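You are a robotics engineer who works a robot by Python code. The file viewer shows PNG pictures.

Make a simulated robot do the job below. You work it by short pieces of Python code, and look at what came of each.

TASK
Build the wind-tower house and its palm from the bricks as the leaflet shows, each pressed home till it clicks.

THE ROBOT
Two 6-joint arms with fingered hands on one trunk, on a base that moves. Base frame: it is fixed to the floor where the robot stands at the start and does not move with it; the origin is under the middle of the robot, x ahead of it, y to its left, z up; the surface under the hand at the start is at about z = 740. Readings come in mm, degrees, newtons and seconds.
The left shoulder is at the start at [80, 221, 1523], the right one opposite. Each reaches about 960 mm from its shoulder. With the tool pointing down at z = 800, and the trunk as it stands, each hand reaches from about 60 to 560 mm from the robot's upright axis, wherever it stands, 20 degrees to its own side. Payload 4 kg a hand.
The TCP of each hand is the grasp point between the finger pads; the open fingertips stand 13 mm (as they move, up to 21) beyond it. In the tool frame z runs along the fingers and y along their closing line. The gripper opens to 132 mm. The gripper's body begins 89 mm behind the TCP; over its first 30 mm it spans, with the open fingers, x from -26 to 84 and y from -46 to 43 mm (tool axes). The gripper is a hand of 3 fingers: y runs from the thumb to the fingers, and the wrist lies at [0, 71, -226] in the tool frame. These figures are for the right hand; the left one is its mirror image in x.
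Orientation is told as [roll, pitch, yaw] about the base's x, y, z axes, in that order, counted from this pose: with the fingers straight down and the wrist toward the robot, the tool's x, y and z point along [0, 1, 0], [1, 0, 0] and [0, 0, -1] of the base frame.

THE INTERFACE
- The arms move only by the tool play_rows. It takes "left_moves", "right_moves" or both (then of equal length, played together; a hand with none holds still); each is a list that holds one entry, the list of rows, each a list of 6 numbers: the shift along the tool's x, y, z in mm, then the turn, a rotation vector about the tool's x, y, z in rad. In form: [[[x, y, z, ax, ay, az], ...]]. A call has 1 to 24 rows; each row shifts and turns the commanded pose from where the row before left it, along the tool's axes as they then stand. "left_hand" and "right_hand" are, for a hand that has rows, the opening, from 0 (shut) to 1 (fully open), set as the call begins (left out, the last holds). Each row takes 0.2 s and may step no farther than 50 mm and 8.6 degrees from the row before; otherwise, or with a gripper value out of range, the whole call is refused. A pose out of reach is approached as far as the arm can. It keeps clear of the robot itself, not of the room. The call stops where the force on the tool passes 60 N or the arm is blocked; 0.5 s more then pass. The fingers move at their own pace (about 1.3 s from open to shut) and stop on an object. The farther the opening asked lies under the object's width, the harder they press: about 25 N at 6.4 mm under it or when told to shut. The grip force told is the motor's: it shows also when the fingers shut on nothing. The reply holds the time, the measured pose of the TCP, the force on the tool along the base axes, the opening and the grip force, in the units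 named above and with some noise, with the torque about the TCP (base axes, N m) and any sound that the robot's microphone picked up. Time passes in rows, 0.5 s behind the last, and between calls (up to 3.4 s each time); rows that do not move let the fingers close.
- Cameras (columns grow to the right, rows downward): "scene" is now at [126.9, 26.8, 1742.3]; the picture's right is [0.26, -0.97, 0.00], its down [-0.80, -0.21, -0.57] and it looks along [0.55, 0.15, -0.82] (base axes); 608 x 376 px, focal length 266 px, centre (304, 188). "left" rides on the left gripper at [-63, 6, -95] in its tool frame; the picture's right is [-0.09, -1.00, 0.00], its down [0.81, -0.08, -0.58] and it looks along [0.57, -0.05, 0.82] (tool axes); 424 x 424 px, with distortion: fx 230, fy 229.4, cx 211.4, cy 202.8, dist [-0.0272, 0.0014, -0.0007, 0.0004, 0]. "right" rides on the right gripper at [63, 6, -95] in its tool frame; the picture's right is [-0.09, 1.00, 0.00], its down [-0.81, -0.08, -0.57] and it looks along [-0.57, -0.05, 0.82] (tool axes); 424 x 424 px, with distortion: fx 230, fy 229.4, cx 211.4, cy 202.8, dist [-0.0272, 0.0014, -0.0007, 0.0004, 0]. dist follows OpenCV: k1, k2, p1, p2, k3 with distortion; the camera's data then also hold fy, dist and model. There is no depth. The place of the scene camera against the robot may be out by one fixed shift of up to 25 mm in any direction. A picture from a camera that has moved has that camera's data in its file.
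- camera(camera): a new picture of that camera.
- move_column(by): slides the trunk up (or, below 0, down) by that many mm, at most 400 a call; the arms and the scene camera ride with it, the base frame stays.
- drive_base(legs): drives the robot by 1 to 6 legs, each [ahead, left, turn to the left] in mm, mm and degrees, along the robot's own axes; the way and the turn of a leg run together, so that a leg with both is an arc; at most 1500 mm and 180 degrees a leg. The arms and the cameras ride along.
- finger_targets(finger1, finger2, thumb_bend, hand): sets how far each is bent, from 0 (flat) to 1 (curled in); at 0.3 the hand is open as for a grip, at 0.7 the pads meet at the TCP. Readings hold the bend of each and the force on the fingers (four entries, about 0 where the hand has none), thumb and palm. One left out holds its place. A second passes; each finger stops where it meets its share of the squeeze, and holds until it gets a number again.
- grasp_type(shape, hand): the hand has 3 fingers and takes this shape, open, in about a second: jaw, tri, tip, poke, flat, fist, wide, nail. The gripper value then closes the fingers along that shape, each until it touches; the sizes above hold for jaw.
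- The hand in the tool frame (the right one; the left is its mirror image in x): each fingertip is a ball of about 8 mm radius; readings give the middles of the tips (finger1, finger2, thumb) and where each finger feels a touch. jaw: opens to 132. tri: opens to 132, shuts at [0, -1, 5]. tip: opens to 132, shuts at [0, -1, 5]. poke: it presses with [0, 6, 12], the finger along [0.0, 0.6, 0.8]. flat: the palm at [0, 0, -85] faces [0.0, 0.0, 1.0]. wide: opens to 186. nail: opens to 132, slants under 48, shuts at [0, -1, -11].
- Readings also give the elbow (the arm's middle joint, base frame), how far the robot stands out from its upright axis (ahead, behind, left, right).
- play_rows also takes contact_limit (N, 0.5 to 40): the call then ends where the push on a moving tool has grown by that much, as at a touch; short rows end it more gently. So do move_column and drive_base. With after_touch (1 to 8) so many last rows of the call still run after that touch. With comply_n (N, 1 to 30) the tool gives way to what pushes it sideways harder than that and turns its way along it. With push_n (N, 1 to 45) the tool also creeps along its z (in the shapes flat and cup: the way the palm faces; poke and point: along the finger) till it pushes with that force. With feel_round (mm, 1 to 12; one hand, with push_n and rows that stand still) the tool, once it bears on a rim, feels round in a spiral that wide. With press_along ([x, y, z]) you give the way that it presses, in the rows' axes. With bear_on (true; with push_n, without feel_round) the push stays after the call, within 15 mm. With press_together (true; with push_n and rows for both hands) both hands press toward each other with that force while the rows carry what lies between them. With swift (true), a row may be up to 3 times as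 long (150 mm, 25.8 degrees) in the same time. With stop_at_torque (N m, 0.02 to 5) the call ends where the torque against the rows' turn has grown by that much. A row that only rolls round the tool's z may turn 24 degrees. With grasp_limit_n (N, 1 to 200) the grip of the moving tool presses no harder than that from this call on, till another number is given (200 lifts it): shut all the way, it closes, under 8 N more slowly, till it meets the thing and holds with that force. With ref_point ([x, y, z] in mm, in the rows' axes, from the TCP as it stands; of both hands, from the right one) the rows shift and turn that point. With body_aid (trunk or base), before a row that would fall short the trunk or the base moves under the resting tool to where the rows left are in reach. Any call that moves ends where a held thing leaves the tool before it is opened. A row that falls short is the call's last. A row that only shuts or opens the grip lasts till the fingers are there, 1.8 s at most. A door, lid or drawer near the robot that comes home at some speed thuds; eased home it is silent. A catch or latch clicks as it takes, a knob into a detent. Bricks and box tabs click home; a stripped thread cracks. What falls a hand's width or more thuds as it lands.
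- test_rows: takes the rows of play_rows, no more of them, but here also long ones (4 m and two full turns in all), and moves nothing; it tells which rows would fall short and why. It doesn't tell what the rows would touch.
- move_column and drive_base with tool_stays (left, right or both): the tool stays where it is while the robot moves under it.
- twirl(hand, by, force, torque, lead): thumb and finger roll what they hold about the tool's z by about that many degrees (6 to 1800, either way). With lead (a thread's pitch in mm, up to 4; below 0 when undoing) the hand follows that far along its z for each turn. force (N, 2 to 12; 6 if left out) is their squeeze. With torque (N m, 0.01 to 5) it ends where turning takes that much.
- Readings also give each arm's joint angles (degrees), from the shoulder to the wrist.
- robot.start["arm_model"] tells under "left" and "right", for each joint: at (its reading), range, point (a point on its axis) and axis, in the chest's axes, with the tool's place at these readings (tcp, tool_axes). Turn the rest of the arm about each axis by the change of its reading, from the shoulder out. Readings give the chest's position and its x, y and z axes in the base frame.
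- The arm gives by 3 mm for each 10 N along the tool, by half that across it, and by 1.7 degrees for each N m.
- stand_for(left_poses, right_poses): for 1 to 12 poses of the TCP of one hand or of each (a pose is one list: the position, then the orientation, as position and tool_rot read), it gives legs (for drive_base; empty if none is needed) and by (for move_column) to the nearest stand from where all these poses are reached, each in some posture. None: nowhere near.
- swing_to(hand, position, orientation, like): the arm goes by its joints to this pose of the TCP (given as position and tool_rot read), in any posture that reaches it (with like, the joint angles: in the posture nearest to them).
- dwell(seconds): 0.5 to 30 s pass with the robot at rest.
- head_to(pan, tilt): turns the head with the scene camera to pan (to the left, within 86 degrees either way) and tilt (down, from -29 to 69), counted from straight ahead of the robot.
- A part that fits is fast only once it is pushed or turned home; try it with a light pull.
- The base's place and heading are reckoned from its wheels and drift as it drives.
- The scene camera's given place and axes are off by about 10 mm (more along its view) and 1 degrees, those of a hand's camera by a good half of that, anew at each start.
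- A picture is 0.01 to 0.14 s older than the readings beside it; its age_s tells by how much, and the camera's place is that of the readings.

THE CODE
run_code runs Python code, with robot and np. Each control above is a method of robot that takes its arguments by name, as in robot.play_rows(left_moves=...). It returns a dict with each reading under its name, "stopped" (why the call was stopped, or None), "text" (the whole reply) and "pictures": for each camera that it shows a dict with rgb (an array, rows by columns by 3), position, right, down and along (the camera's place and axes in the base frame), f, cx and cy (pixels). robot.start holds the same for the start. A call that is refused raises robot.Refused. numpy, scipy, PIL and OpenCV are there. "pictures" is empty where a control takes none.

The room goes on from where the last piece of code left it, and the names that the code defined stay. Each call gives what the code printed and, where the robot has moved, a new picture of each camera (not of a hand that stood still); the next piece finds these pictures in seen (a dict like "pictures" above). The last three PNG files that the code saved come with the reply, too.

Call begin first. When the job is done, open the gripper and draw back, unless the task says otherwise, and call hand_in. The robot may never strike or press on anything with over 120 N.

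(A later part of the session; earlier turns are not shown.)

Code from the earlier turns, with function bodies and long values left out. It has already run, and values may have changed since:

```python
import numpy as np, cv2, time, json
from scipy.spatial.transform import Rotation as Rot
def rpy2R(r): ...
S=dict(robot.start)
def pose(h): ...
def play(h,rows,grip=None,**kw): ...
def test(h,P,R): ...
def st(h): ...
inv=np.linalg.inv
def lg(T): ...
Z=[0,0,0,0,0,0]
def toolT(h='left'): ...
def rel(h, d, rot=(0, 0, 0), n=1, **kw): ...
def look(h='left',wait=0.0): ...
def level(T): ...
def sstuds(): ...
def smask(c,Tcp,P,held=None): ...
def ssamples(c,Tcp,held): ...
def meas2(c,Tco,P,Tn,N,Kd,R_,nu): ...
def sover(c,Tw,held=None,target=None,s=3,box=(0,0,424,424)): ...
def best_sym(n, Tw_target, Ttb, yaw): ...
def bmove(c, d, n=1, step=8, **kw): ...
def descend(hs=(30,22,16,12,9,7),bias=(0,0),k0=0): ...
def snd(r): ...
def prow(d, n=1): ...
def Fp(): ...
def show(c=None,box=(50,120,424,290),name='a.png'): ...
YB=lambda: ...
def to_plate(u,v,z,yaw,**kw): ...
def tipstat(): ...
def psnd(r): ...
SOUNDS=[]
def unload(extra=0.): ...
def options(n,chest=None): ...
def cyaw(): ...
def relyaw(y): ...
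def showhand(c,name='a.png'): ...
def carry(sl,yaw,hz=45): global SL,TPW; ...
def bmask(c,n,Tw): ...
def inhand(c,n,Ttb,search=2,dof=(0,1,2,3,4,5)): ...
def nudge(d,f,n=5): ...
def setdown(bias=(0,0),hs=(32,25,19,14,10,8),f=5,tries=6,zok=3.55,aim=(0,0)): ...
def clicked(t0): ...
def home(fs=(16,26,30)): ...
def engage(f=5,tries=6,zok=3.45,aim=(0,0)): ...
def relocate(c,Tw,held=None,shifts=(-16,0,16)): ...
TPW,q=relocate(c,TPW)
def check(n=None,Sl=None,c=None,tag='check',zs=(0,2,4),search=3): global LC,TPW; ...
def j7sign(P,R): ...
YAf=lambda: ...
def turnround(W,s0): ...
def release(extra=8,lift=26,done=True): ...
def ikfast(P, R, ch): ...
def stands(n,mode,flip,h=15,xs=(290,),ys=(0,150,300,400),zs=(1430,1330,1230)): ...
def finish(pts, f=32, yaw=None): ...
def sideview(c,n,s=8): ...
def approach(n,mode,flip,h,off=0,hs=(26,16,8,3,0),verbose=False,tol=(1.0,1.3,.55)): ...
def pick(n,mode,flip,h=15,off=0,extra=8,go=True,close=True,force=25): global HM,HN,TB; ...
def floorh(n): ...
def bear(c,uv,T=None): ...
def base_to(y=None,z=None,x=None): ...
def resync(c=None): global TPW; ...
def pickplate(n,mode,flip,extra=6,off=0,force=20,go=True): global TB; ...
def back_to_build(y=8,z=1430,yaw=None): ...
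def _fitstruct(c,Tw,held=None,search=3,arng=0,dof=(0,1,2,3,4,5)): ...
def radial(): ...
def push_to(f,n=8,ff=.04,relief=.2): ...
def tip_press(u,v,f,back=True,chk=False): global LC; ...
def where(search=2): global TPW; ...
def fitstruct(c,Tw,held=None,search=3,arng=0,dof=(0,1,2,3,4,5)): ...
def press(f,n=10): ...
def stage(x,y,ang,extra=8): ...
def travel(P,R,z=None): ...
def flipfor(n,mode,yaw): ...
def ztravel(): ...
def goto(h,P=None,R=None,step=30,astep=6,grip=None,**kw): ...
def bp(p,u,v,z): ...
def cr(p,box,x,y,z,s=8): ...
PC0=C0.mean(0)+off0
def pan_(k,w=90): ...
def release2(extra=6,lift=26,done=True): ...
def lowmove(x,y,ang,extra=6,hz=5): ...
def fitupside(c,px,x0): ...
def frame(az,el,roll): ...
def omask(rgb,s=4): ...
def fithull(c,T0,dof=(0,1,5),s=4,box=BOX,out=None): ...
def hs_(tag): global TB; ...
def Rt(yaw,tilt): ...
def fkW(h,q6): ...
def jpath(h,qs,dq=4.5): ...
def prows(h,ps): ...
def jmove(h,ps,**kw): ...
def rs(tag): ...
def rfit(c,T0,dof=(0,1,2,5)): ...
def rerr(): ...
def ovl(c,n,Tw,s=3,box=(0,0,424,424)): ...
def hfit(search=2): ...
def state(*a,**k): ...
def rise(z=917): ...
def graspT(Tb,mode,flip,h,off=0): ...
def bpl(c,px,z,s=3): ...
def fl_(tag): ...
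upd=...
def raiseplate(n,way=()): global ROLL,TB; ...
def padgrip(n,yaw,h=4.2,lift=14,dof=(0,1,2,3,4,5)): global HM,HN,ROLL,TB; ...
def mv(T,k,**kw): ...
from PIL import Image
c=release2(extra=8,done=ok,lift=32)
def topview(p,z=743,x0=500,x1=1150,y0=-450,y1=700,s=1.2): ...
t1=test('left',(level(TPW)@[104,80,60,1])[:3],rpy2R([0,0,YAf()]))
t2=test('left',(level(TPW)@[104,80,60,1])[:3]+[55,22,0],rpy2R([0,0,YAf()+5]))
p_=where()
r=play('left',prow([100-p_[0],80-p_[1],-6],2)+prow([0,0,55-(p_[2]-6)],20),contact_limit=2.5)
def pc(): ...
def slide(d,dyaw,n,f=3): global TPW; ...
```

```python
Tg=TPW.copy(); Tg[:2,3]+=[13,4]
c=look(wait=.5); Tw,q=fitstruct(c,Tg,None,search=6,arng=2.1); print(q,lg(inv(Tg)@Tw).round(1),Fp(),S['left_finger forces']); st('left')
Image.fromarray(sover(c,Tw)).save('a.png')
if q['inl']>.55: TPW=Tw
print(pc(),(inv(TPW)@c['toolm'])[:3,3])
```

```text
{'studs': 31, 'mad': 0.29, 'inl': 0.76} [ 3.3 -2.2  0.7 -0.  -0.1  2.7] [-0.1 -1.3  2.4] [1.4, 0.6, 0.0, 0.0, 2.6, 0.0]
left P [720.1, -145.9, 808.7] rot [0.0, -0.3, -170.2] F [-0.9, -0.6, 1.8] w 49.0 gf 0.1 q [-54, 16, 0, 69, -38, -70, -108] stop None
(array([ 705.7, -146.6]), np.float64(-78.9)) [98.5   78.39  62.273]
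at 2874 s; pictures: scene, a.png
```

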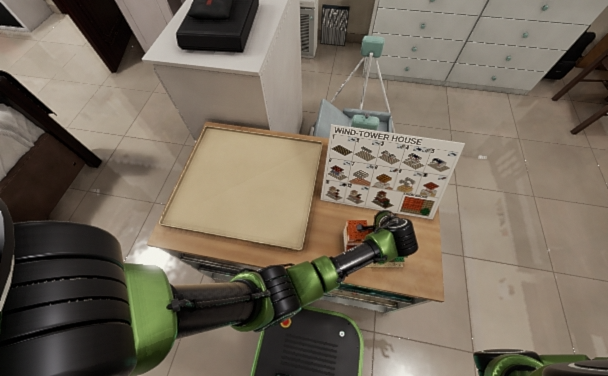

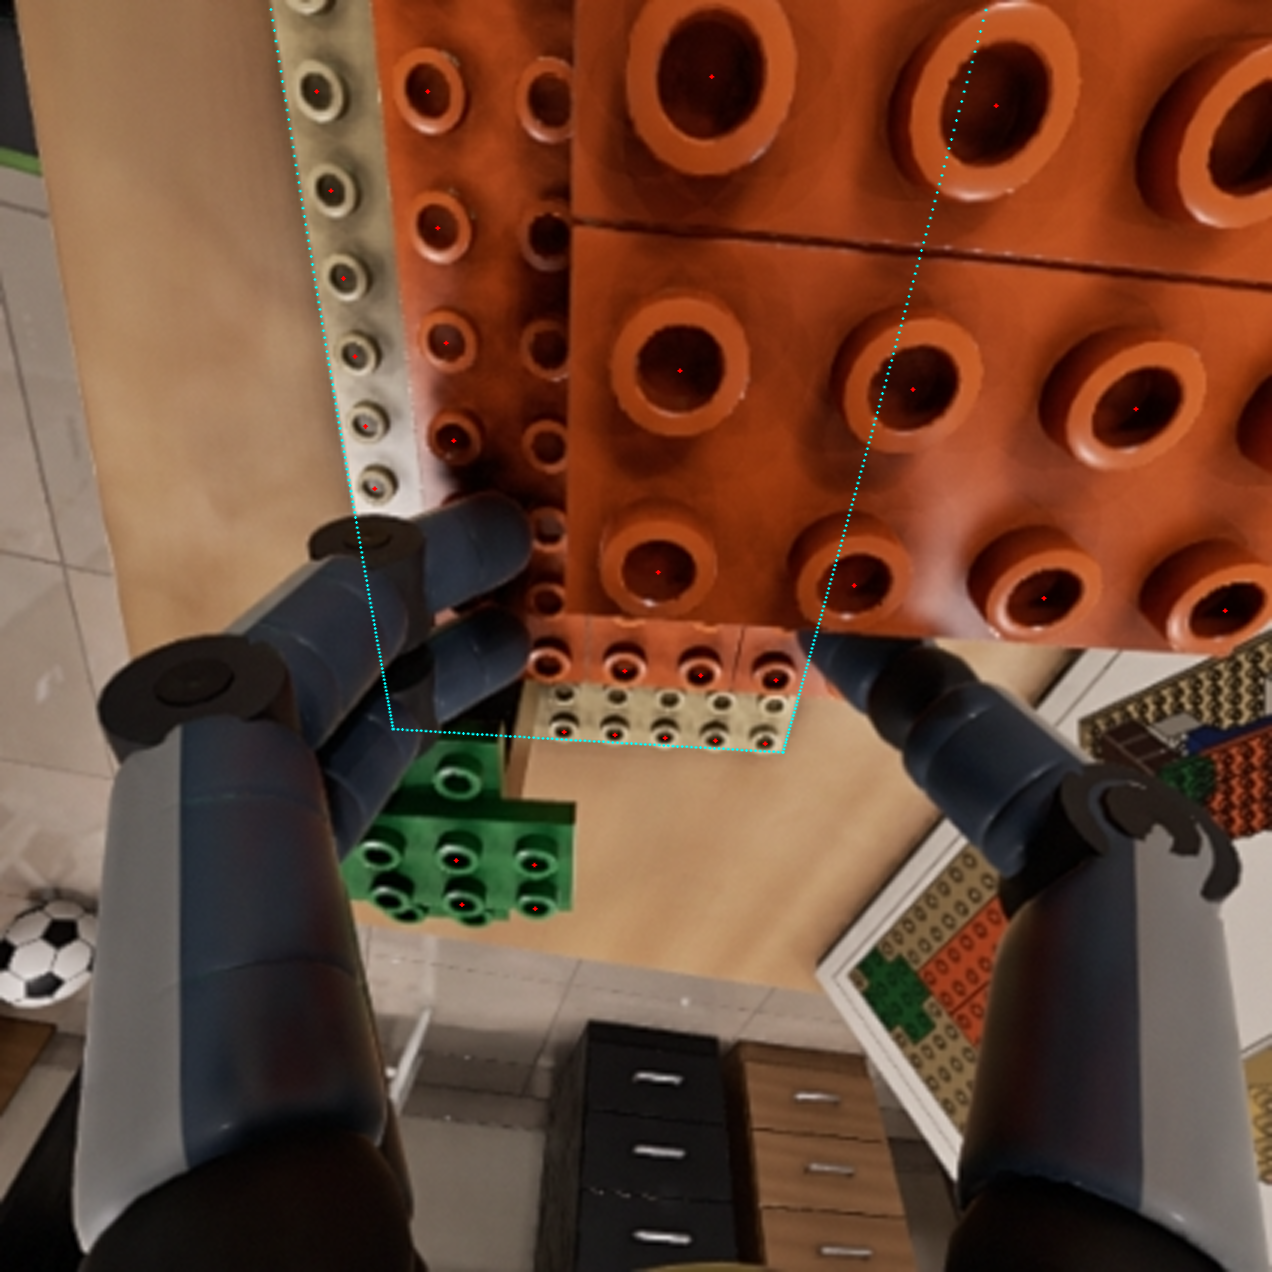

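```python
def slide(d,dyaw,n,f=3):
    global TPW
    P,R=pose('left'); Ta=toolT('left')
    v=R.T@np.array([d[0],d[1],0.])/n; w=R.T@np.array([0,0,np.radians(dyaw)])/n
    r=play('left',[[float(x) for x in np.r_[v,w]]]*n+[Z]*2,push_n=f)
    Tb=toolT('left'); Tg=level(Tb@inv(Ta)@TPW); Tg[2,3]=TPW[2,3]
    c=look(wait=.5); Tw,q=fitstruct(c,Tg,None,search=6,arng=2.1)
    print('stopped',r['stopped'],'F',Fp(),S['left_finger forces'],'fit',q,'slip',lg(inv(Tg)@Tw).round(1))
    if q['inl']>.55: TPW=Tw
    else: TPW=Tg; print('  poor fit')
    print('centre',pc(),'off',(pc()[0]-PC0).round(1),'back corner',(TPW@[192,128,0,1])[:2].round()); return c
c=slide([16,7],1,10)
c=slide([16,7],1,10)
Image.fromarray(sover(c,TPW)).save('a.png')
```

```text
stopped None F [-0.3 -1.4  2.4] [0.0, 1.0, 0.0, 0.0, 2.1, 0.0] fit {'studs': 32, 'mad': 0.29, 'inl': 0.74} slip [ 4.1 -3.5 -0.5  0.   0.1  2.2]
centre (array([ 720.7, -141.4]), np.float64(-75.8)) off [-26.   -9.2] back corner [ 806. -219.]
stopped None F [-0.2 -0.8  3.6] [0.0, 3.3, 0.0, 0.1, 2.3, 0.1] fit {'studs': 31, 'mad': 0.29, 'inl': 0.72} slip [ 1.2 -0.9 -0.   0.   0.1  0.7]
centre (array([ 737.6, -135.3]), np.float64(-74.1)) off [-9.1 -3.1] back corner [ 825. -210.]
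at 2881 s; pictures: scene, left, a.png
```

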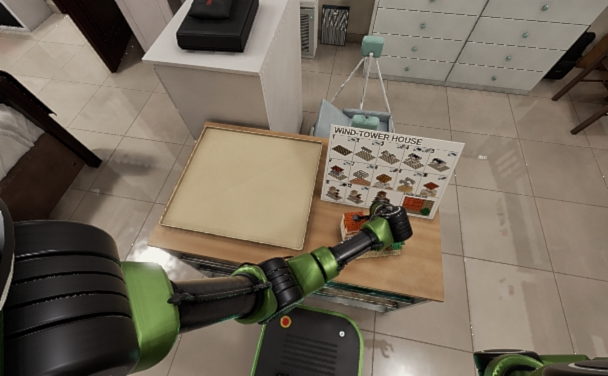

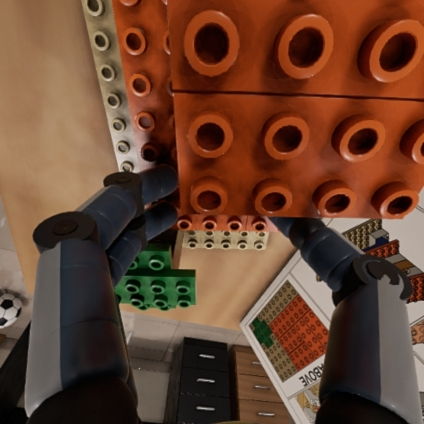

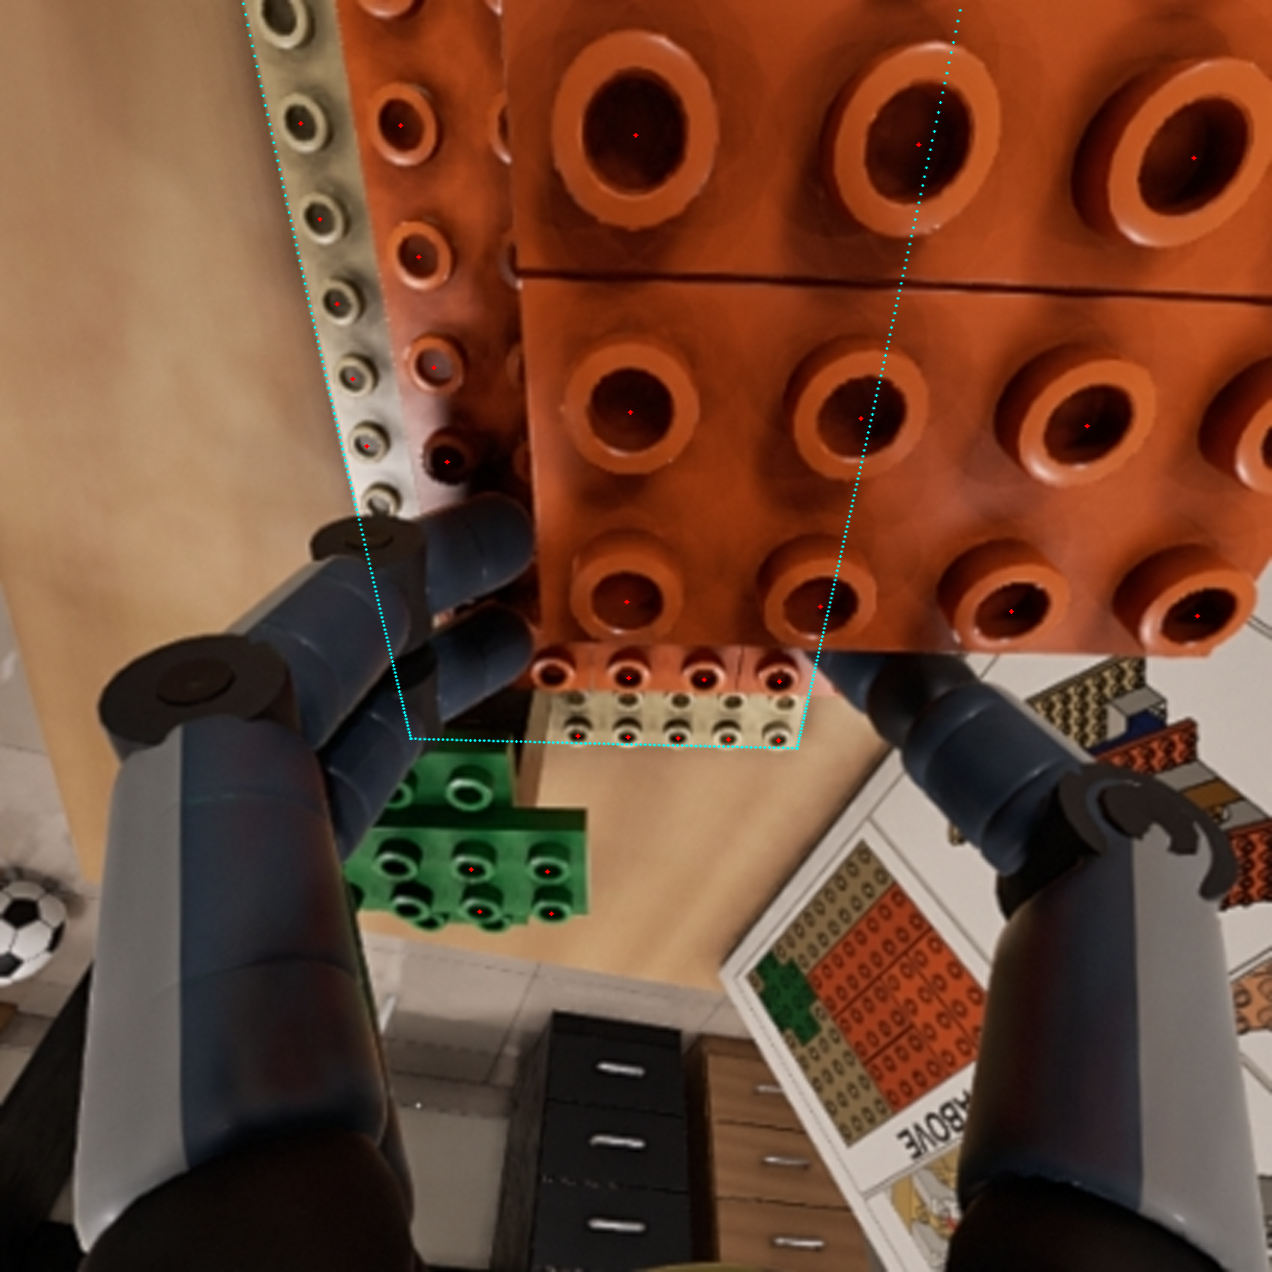

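```python
r=rel('left',[0,0,10],n=5); print(r['stopped'],Fp(),S['left_finger forces'])
r=rel('left',[0,0,40],n=5,contact_limit=3); print(r['stopped'])
print(where(),pc())
rise(930)
print(where(),pc())
c=look(wait=.5)
Image.fromarray(sover(c,TPW)).save('a.png')
```

```text
None [-0.2 -0.8  3.6] [0.0, 0.0, 0.0, 0.0, 0.0, 0.0]
None
[ 96.026  79.24  110.722] (array([ 736.8, -135.8]), np.float64(-74.1))
[ 97.205  79.649 184.616] (array([ 737.4, -136. ]), np.float64(-74.1))
at 2887 s; pictures: scene, left, a.png
```

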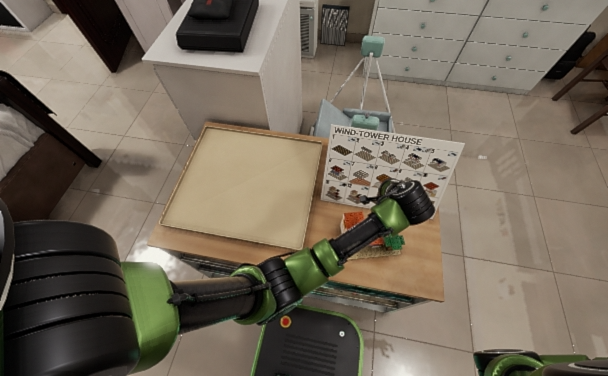

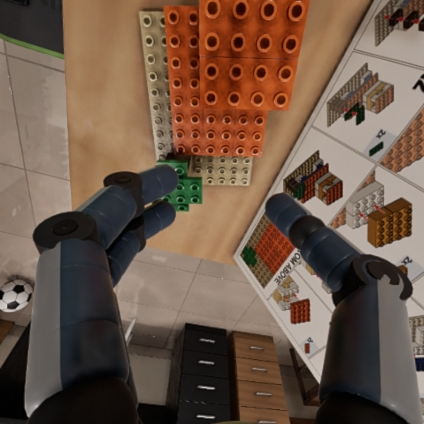

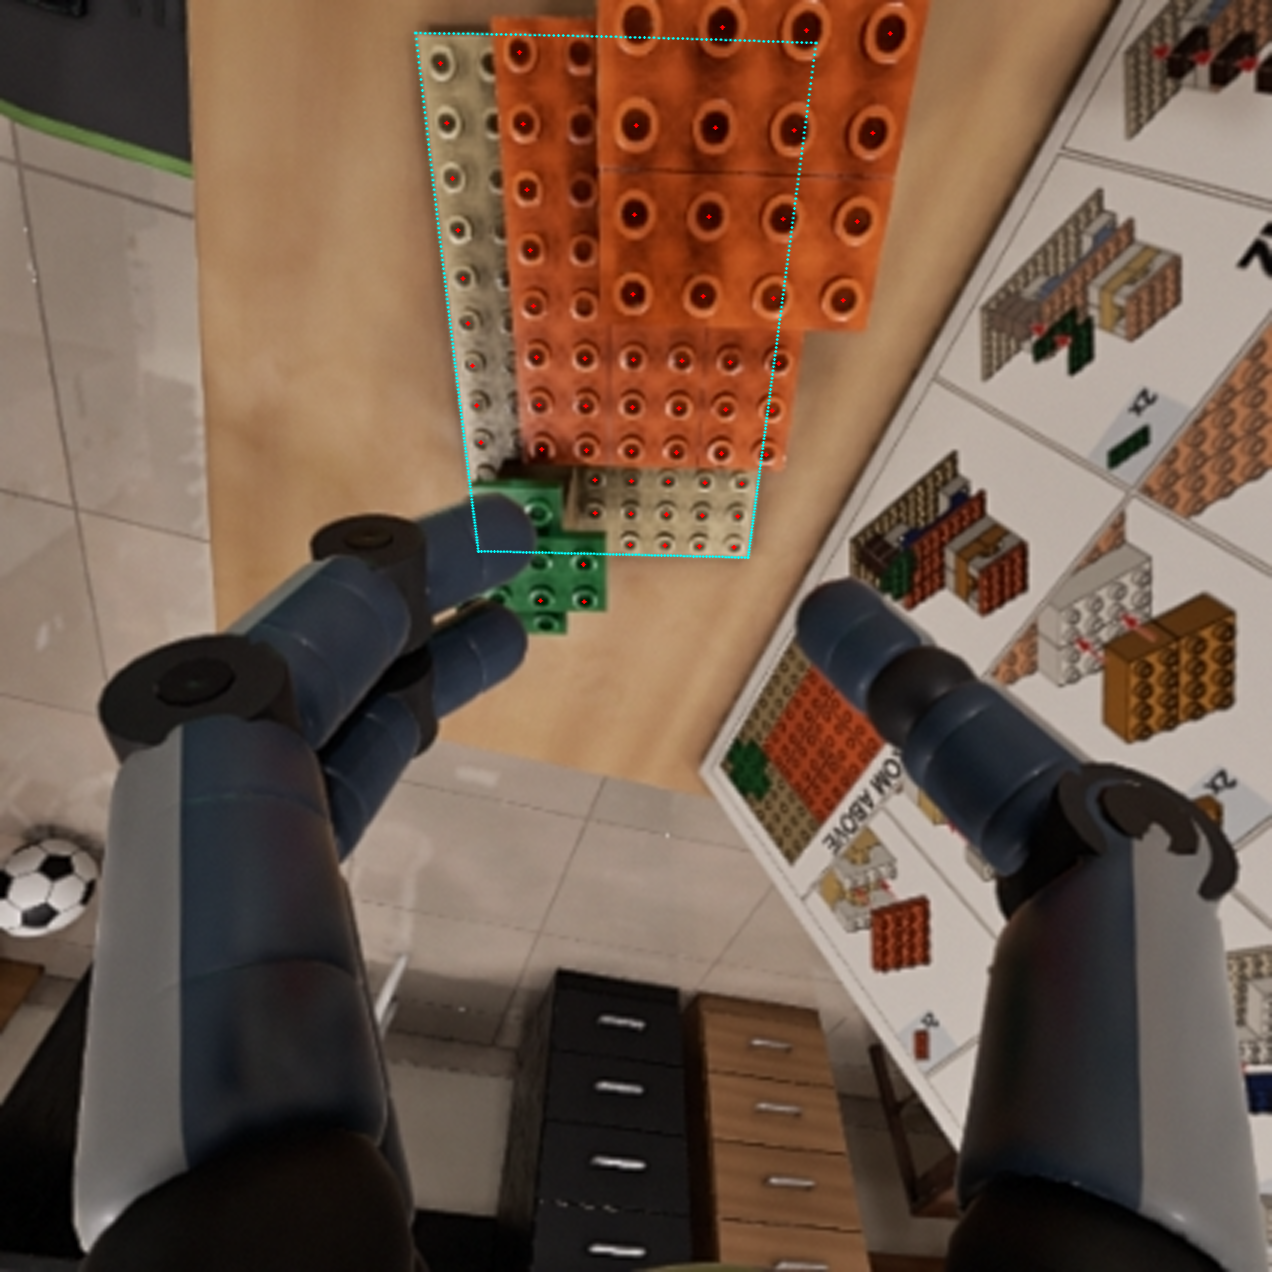

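```python
P,R=pose('left')
t=test('left',[680,-130,940],R); print(t); assert 'every row' in t
goto('left',[680,-130,940],R)
t=test('left',[680,-120,940],rpy2R([0,0,-95])); print(t); assert 'every row' in t
goto('left',[680,-120,940],[0,0,-95])
play('left',[Z]*6,grip=1)
c=look(wait=.5); st('left')
Image.fromarray(cv2.resize(c['rgb'],None,fx=3,fy=3,interpolation=cv2.INTER_CUBIC)).save('a.png')
```

```text
every row is in reach
left fingertips at the last pose, as now bent (base frame): [[644.0, -124.0, 935.0], [648.0, -148.0, 934.0], [710.0, -122.0, 936.0]]
left hand would fall short: row 6, 7, 8, 9 (row 6: joint 5 at its end (1 is at the shoulder); short by 2.0 mm and 7.0 degrees; no clear posture reaches the last pose from here; it does with the base -212.0 mm ahead and -212.0 to the left; it does with the tool turned by [-23.0, -19.0, 0.0] degrees about the base axes; with body_aid the robot looks for a place from which the rows are in reach)
left fingertips at the last pose, as now bent (base frame): [[661.0, -150.0, 936.0], [685.0, -153.0, 935.0], [678.0, -86.0, 937.0]]
Traceback (most recent call last):
  File "code249", line 4, in <module>
    t=test('left',[680,-120,940],rpy2R([0,0,-95])); print(t); assert 'every row' in t
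                                                                     ^^^^^^^^^^^^^^^^
AssertionError
at 2888 s; pictures: scene, left
```

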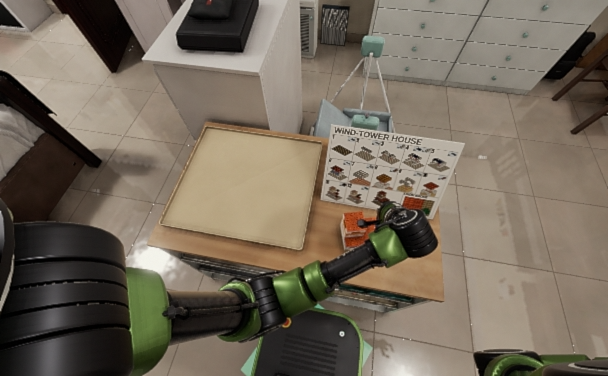

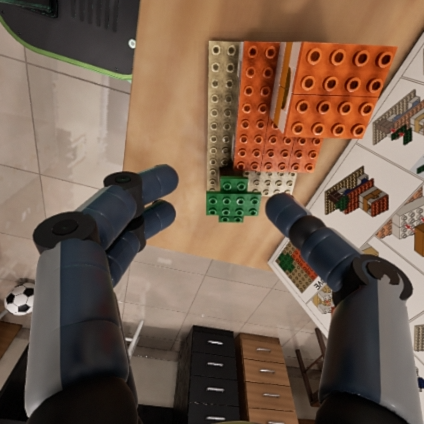

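```python
for P in ([650,-100,900],[620,-80,880],[700,-120,940]):
  for yaw in (-140,-125,-110):
    for tl in ([0,-20,0],[-15,-20,0],[-23,-30,0]):
        R=Rot.from_rotvec(np.radians(tl)).as_matrix()@rpy2R([0,0,yaw])
        t=test('left',P,R)
        print(P,yaw,tl,'OK' if 'every row' in t else t[:90], (R@[.57,-.05,.82]).round(2), (np.array(P)+R@[-63,6,-95]).round())
```

```text
[650, -100, 900] -140 [0, -20, 0] OK [ 0.66 -0.4  -0.63] [575. -56. 974.]
[650, -100, 900] -140 [-15, -20, 0] OK [ 0.64 -0.58 -0.5 ] [577. -35. 960.]
[650, -100, 900] -140 [-23, -30, 0] OK [ 0.71 -0.64 -0.3 ] [569. -28. 937.]
[650, -100, 900] -125 [0, -20, 0] OK [ 0.75 -0.29 -0.6 ] [566. -69. 970.]
[650, -100, 900] -125 [-15, -20, 0] OK [ 0.73 -0.46 -0.5 ] [568. -48. 960.]
[650, -100, 900] -125 [-23, -30, 0] OK [ 0.8  -0.52 -0.3 ] [559. -41. 937.]
[650, -100, 900] -110 [0, -20, 0] left hand would fall short: row 8 (row 8: joint 5 at its end (1 is at the shoulder); short [ 0.8  -0.15 -0.58] [560. -84. 968.]
[650, -100, 900] -110 [-15, -20, 0] OK [ 0.79 -0.33 -0.52] [561. -63. 961.]
[650, -100, 900] -110 [-23, -30, 0] OK [ 0.86 -0.39 -0.32] [552. -56. 939.]
[620, -80, 880] -140 [0, -20, 0] OK [ 0.66 -0.4  -0.63] [545. -36. 954.]
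[620, -80, 880] -140 [-15, -20, 0] OK [ 0.64 -0.58 -0.5 ] [547. -15. 940.]
[620, -80, 880] -140 [-23, -30, 0] OK [ 0.71 -0.64 -0.3 ] [539.  -8. 917.]
[620, -80, 880] -125 [0, -20, 0] OK [ 0.75 -0.29 -0.6 ] [536. -49. 950.]
[620, -80, 880] -125 [-15, -20, 0] OK [ 0.73 -0.46 -0.5 ] [538. -28. 940.]
[620, -80, 880] -125 [-23, -30, 0] OK [ 0.8  -0.52 -0.3 ] [529. -21. 917.]
[620, -80, 880] -110 [0, -20, 0] left hand would fall short: row 8 (row 8: joint 5 at its end (1 is at the shoulder); short [ 0.8  -0.15 -0.58] [530. -64. 948.]
[620, -80, 880] -110 [-15, -20, 0] OK [ 0.79 -0.33 -0.52] [531. -43. 941.]
[620, -80, 880] -110 [-23, -30, 0] OK [ 0.86 -0.39 -0.32] [522. -36. 919.]
[700, -120, 940] -140 [0, -20, 0] OK [ 0.66 -0.4  -0.63] [ 625.  -76. 1014.]
[700, -120, 940] -140 [-15, -20, 0] OK [ 0.64 -0.58 -0.5 ] [ 627.  -55. 1000.]
[700, -120, 940] -140 [-23, -30, 0] OK [ 0.71 -0.64 -0.3 ] [619. -48. 977.]
[700, -120, 940] -125 [0, -20, 0] OK [ 0.75 -0.29 -0.6 ] [ 616.  -89. 1010.]
[700, -120, 940] -125 [-15, -20, 0] OK [ 0.73 -0.46 -0.5 ] [ 618.  -68. 1000.]
[700, -120, 940] -125 [-23, -30, 0] OK [ 0.8  -0.52 -0.3 ] [609. -61. 977.]
[700, -120, 940] -110 [0, -20, 0] left hand would fall short: row 8 (row 8: joint 5 at its end (1 is at the shoulder); short [ 0.8  -0.15 -0.58] [ 610. -104. 1008.]
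[700, -120, 940] -110 [-15, -20, 0] OK [ 0.79 -0.33 -0.52] [ 611.  -83. 1001.]
[700, -120, 940] -110 [-23, -30, 0] OK [ 0.86 -0.39 -0.32] [602. -76. 979.]
at 2888 s; pictures: scene
```

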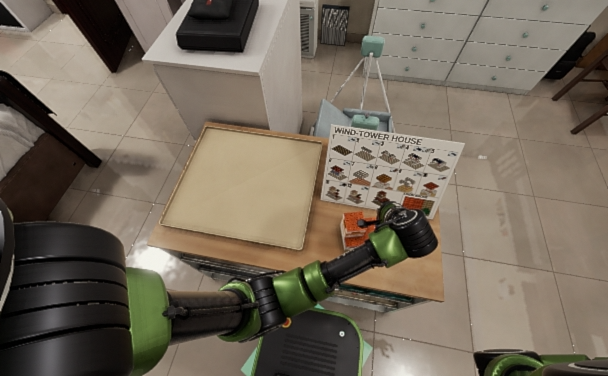

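```python
Rv=Rot.from_rotvec(np.radians([-15,-20,0])).as_matrix()@rpy2R([0,0,-110])
goto('left',[720,-120,960],Rv)
play('left',[Z]*6,grip=1)
cL=look(wait=.5); st('left')
Image.fromarray(cv2.resize(cL['rgb'],None,fx=3,fy=3,interpolation=cv2.INTER_CUBIC)).save('a.png')
t=test('left',[630,-130,940],Rv); print(t)
t2=test('left',[630,-130,850],Rv); print(t2)
```

```text
left P [717.1, -119.5, 960.5] rot [24.6, -7.2, -111.3] F [-0.5, 0.1, 0.1] w 130.5 gf 0.1 q [-55, 9, 0, 102, -42, -109, -61] stop None
every row is in reach
left fingertips at the last pose, as now bent (base frame): [[592.0, -195.0, 941.0], [613.0, -202.0, 950.0], [657.0, -61.0, 928.0]]
every row is in reach
left fingertips at the last pose, as now bent (base frame): [[592.0, -195.0, 851.0], [613.0, -202.0, 860.0], [657.0, -61.0, 838.0]]
at 2894 s; pictures: scene, left, a.png
```

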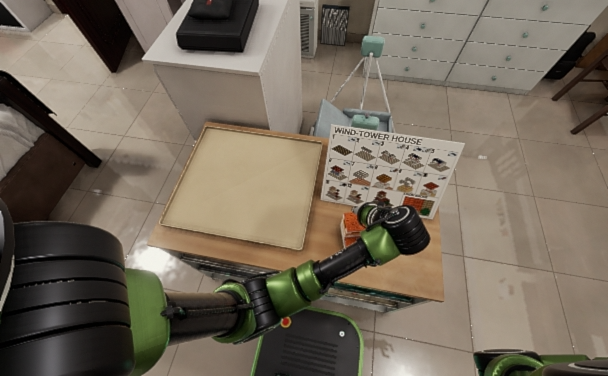

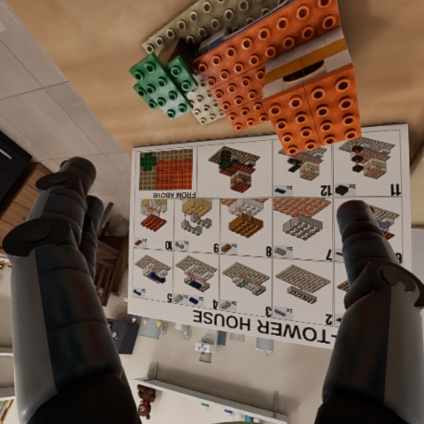

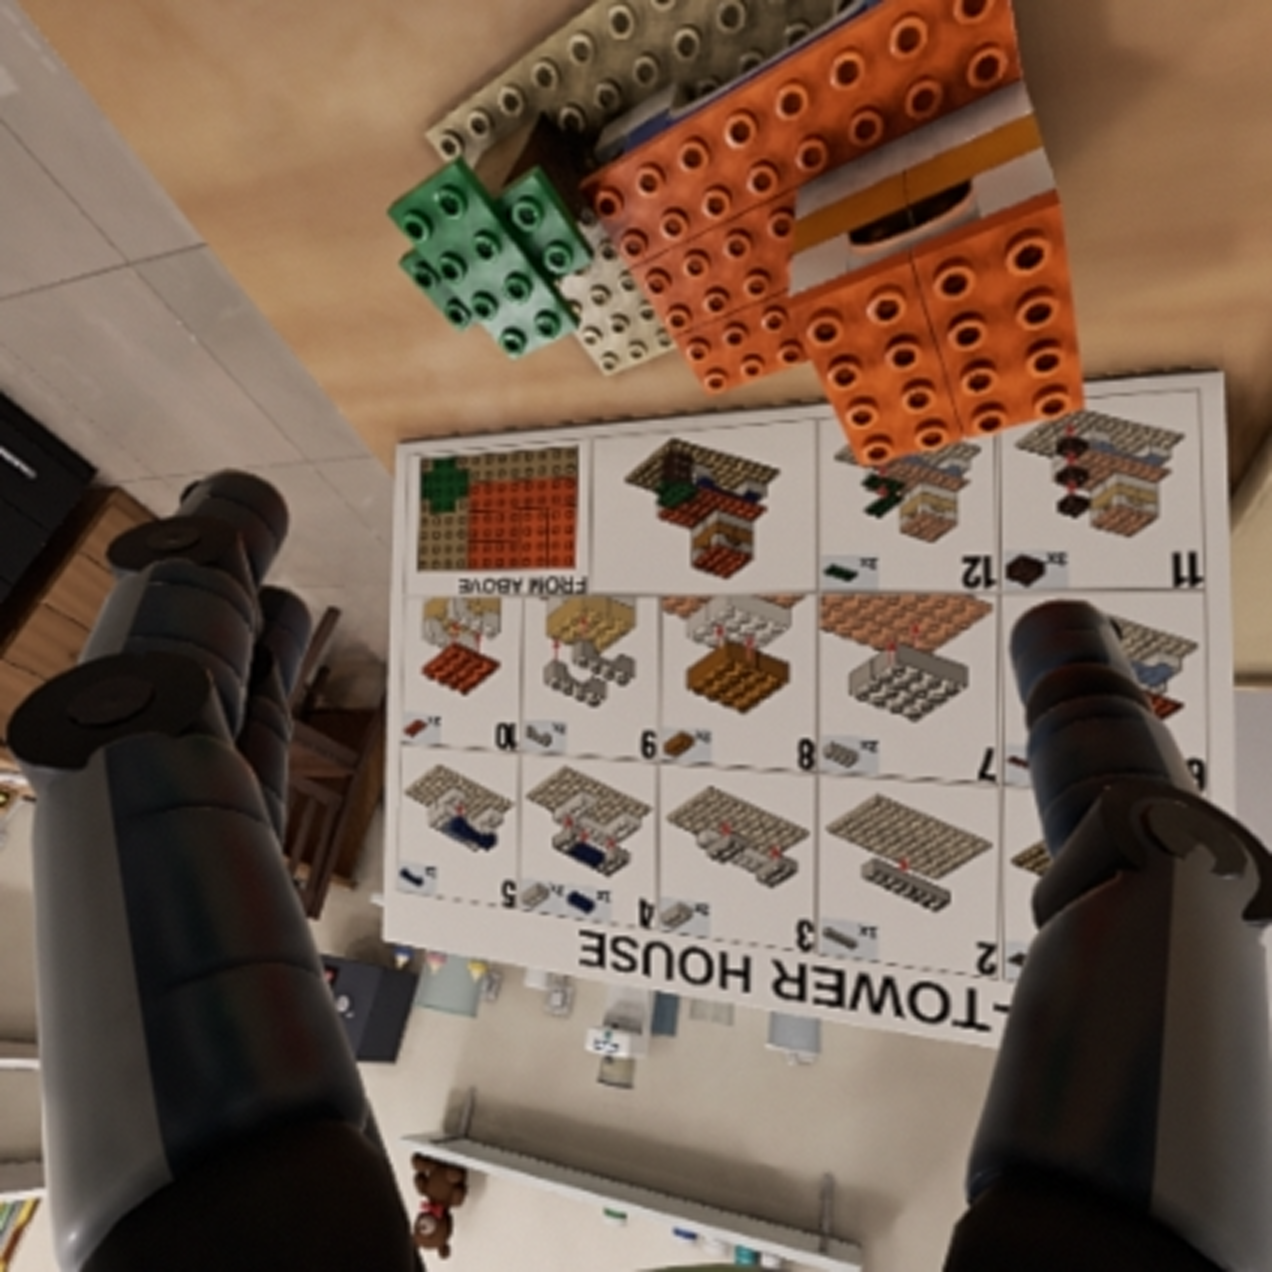

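```python
goto('left',[630,-130,940],Rv)
r=goto('left',[625,-130,845],Rv,step=10,contact_limit=4)
cF=look(wait=.5); st('left')
Image.fromarray(cv2.resize(cF['rgb'][::-1,::-1],None,fx=3,fy=3,interpolation=cv2.INTER_CUBIC)).save('a.png')
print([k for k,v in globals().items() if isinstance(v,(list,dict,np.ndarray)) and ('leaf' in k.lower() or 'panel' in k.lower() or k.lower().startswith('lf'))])
```

```text
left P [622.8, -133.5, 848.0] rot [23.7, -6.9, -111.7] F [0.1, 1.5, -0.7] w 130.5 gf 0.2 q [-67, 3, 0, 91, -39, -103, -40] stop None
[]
at 2900 s; pictures: scene, left, a.png
```

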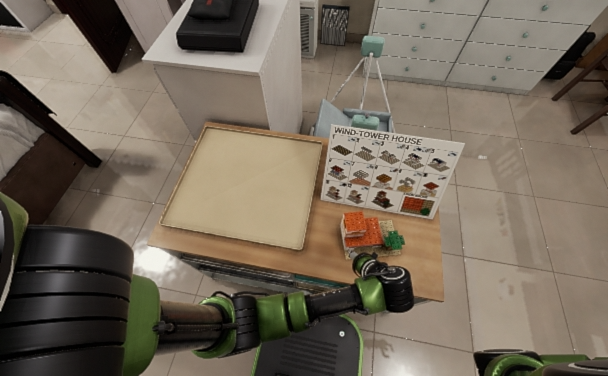

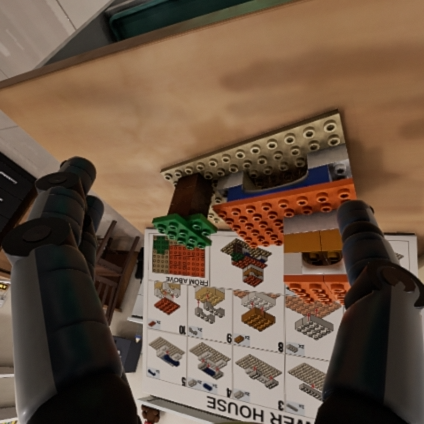

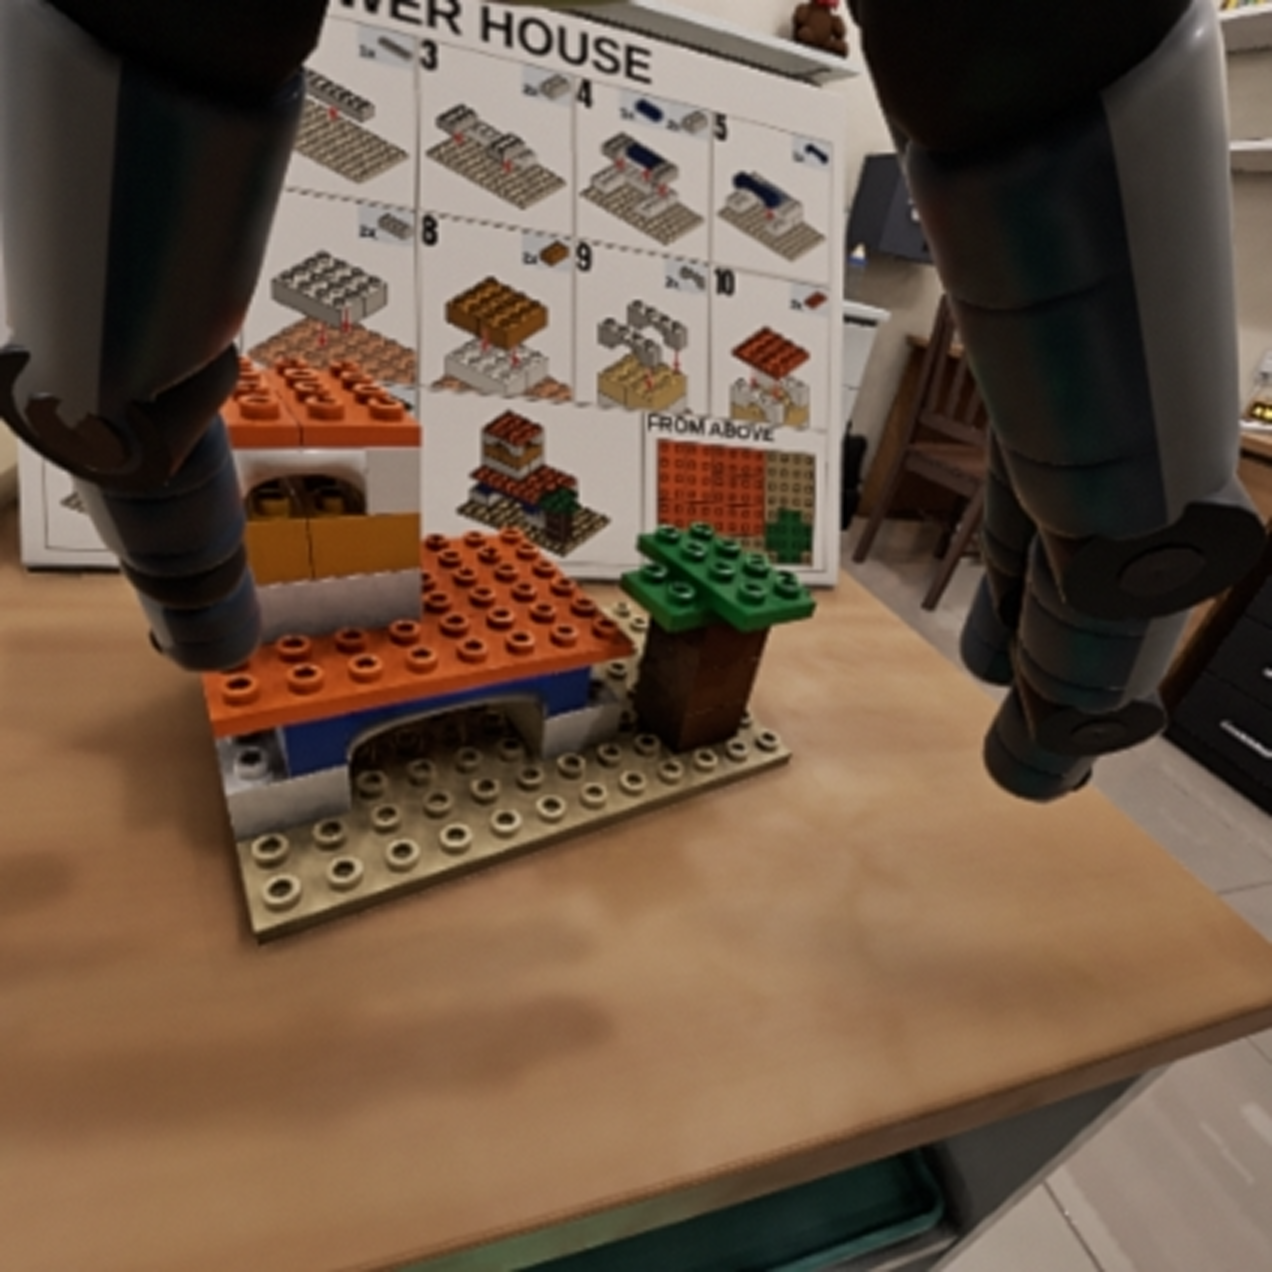

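```python
for P in ([610,-110,950],[600,120,980]):
    t=test('left',P,Rv); print(t[:200])
    if 'every row' not in t: break
    goto('left',P,Rv); st('left')
print(S['right_position'],S['right_grip_width'],S['left_grip_width'])
upd(robot.dwell(seconds=2))
p1=robot.camera(camera='scene')['pictures']['scene']
Image.fromarray(topview(p1)).save('b.png')
Image.fromarray(cv2.resize(p1['rgb'],None,fx=2.5,fy=2.5,interpolation=cv2.INTER_CUBIC)).save('s0.png')
print(SOUNDS[-2:])
```

```text
left hand would fall short: row 3 (row 3: joint 5 at its end (1 is at the shoulder); short by 7.0 mm and 0.0 degrees; the last pose is in reach with the trunk moved by 50.0 mm; with body_aid the robot
[402.5, -719.3, 1143.1] 41.2 130.5
[(2798.4, 'heard: click'), (2846.8, 'heard: click')]
at 2902 s; pictures: scene, b.png, s0.png
```

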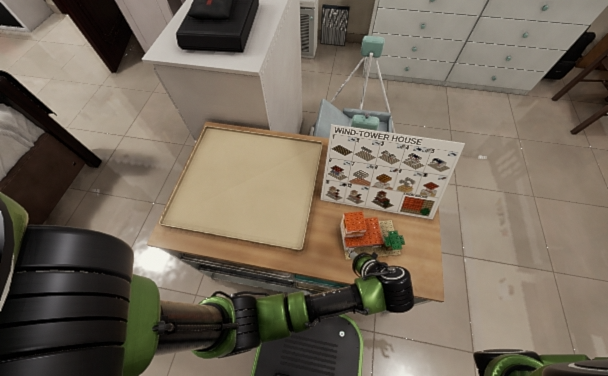

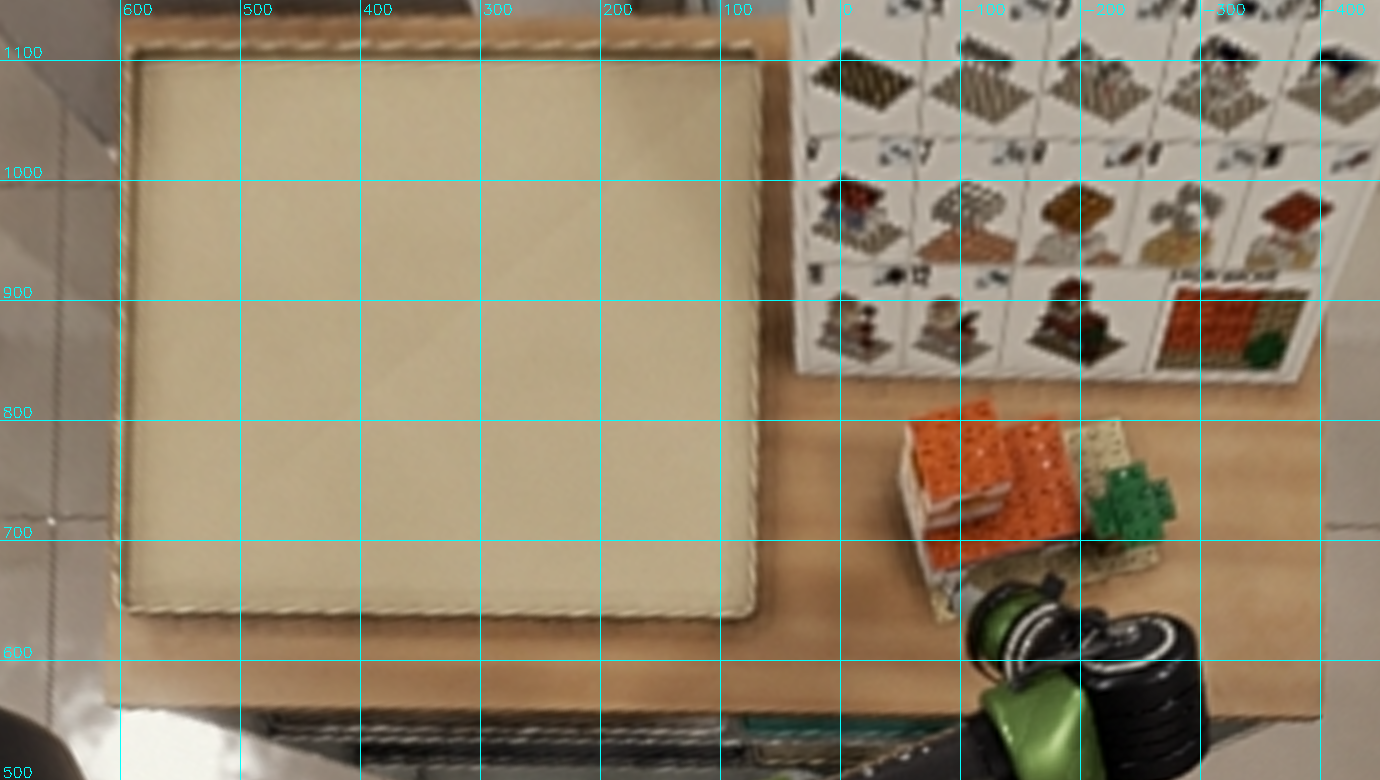

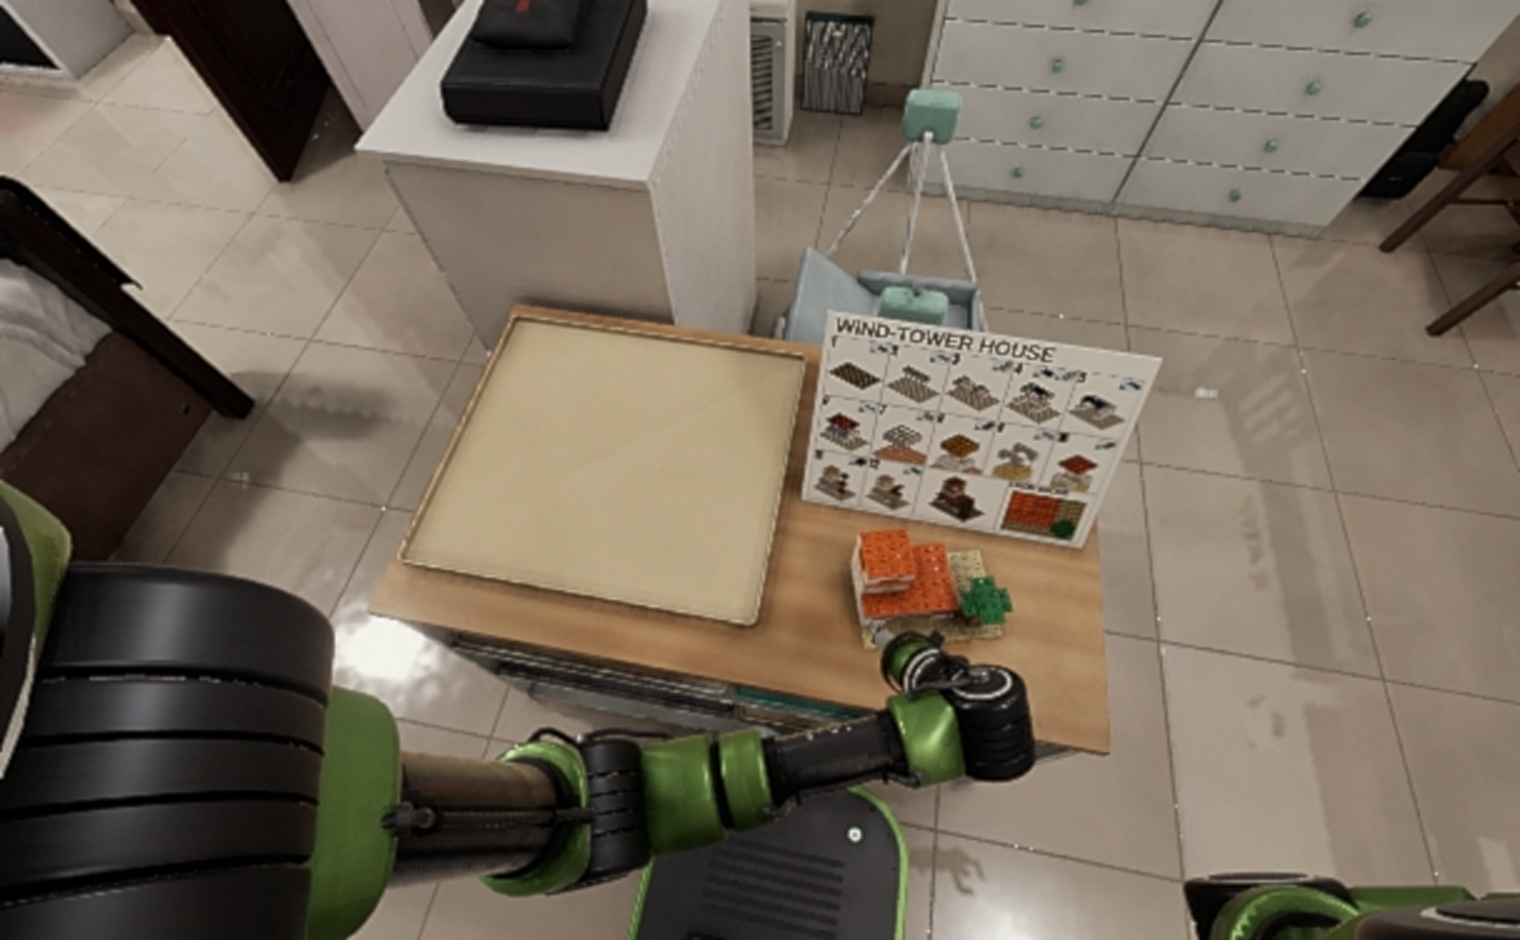

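```python
r=upd(robot.move_column(by=150,contact_limit=10)); print(r['stopped'],S['chest position']); st('left')
P,R=pose('left')
for d,Rt in (([0,200,0],rpy2R([10,-7,-135])),([30,200,-20],rpy2R([0,0,-150])),([30,150,0],R)):
    t=test('left',P+d,Rt); print(d,t[:120])
    if 'every row' in t:
        goto('left',P+d,Rt); break
st('left')
play('right',[Z]*6,grip=1); st('right')
upd(robot.dwell(seconds=1))
p1=robot.camera(camera='scene')['pictures']['scene']
Image.fromarray(cv2.resize(p1['rgb'],None,fx=2.5,fy=2.5,interpolation=cv2.INTER_CUBIC)).save('s0.png')
print(SOUNDS[-2:])
```

```text
>> 2911.1 right hand out of reach, approached as far as the arm can: row 1
None [286.9, 5.5, 1586.5]
left P [622.3, -133.5, 985.3] rot [23.7, -6.9, -111.7] F [0.5, -0.6, 0.7] w 130.5 gf 0.1 q [-67, 3, 0, 91, -39, -103, -40] stop None
[0, 200, 0] every row is in reach
left fingertips at the last pose, as now bent (base frame): [[562.0, 23.0, 986.0], [579.0, 6.0, 99
left P [620.9, 68.1, 984.3] rot [10.5, -7.2, -134.7] F [-0.1, -0.3, 0.2] w 130.5 gf 0.0 q [-39, -20, 0, 115, -32, -83, -90] stop None
right P [403.2, -720.2, 1280.4] rot [38.7, -12.1, 146.8] F [-0.4, 0.7, -0.2] w 131.8 gf 0.1 q [77, 14, 0, 125, 0, -95, 118] stop None
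[(2846.8, 'heard: click'), (2911.1, 'right hand out of reach, approached as far as the arm can: row 1')]
at 2917 s; pictures: scene, right, left, s0.png
```

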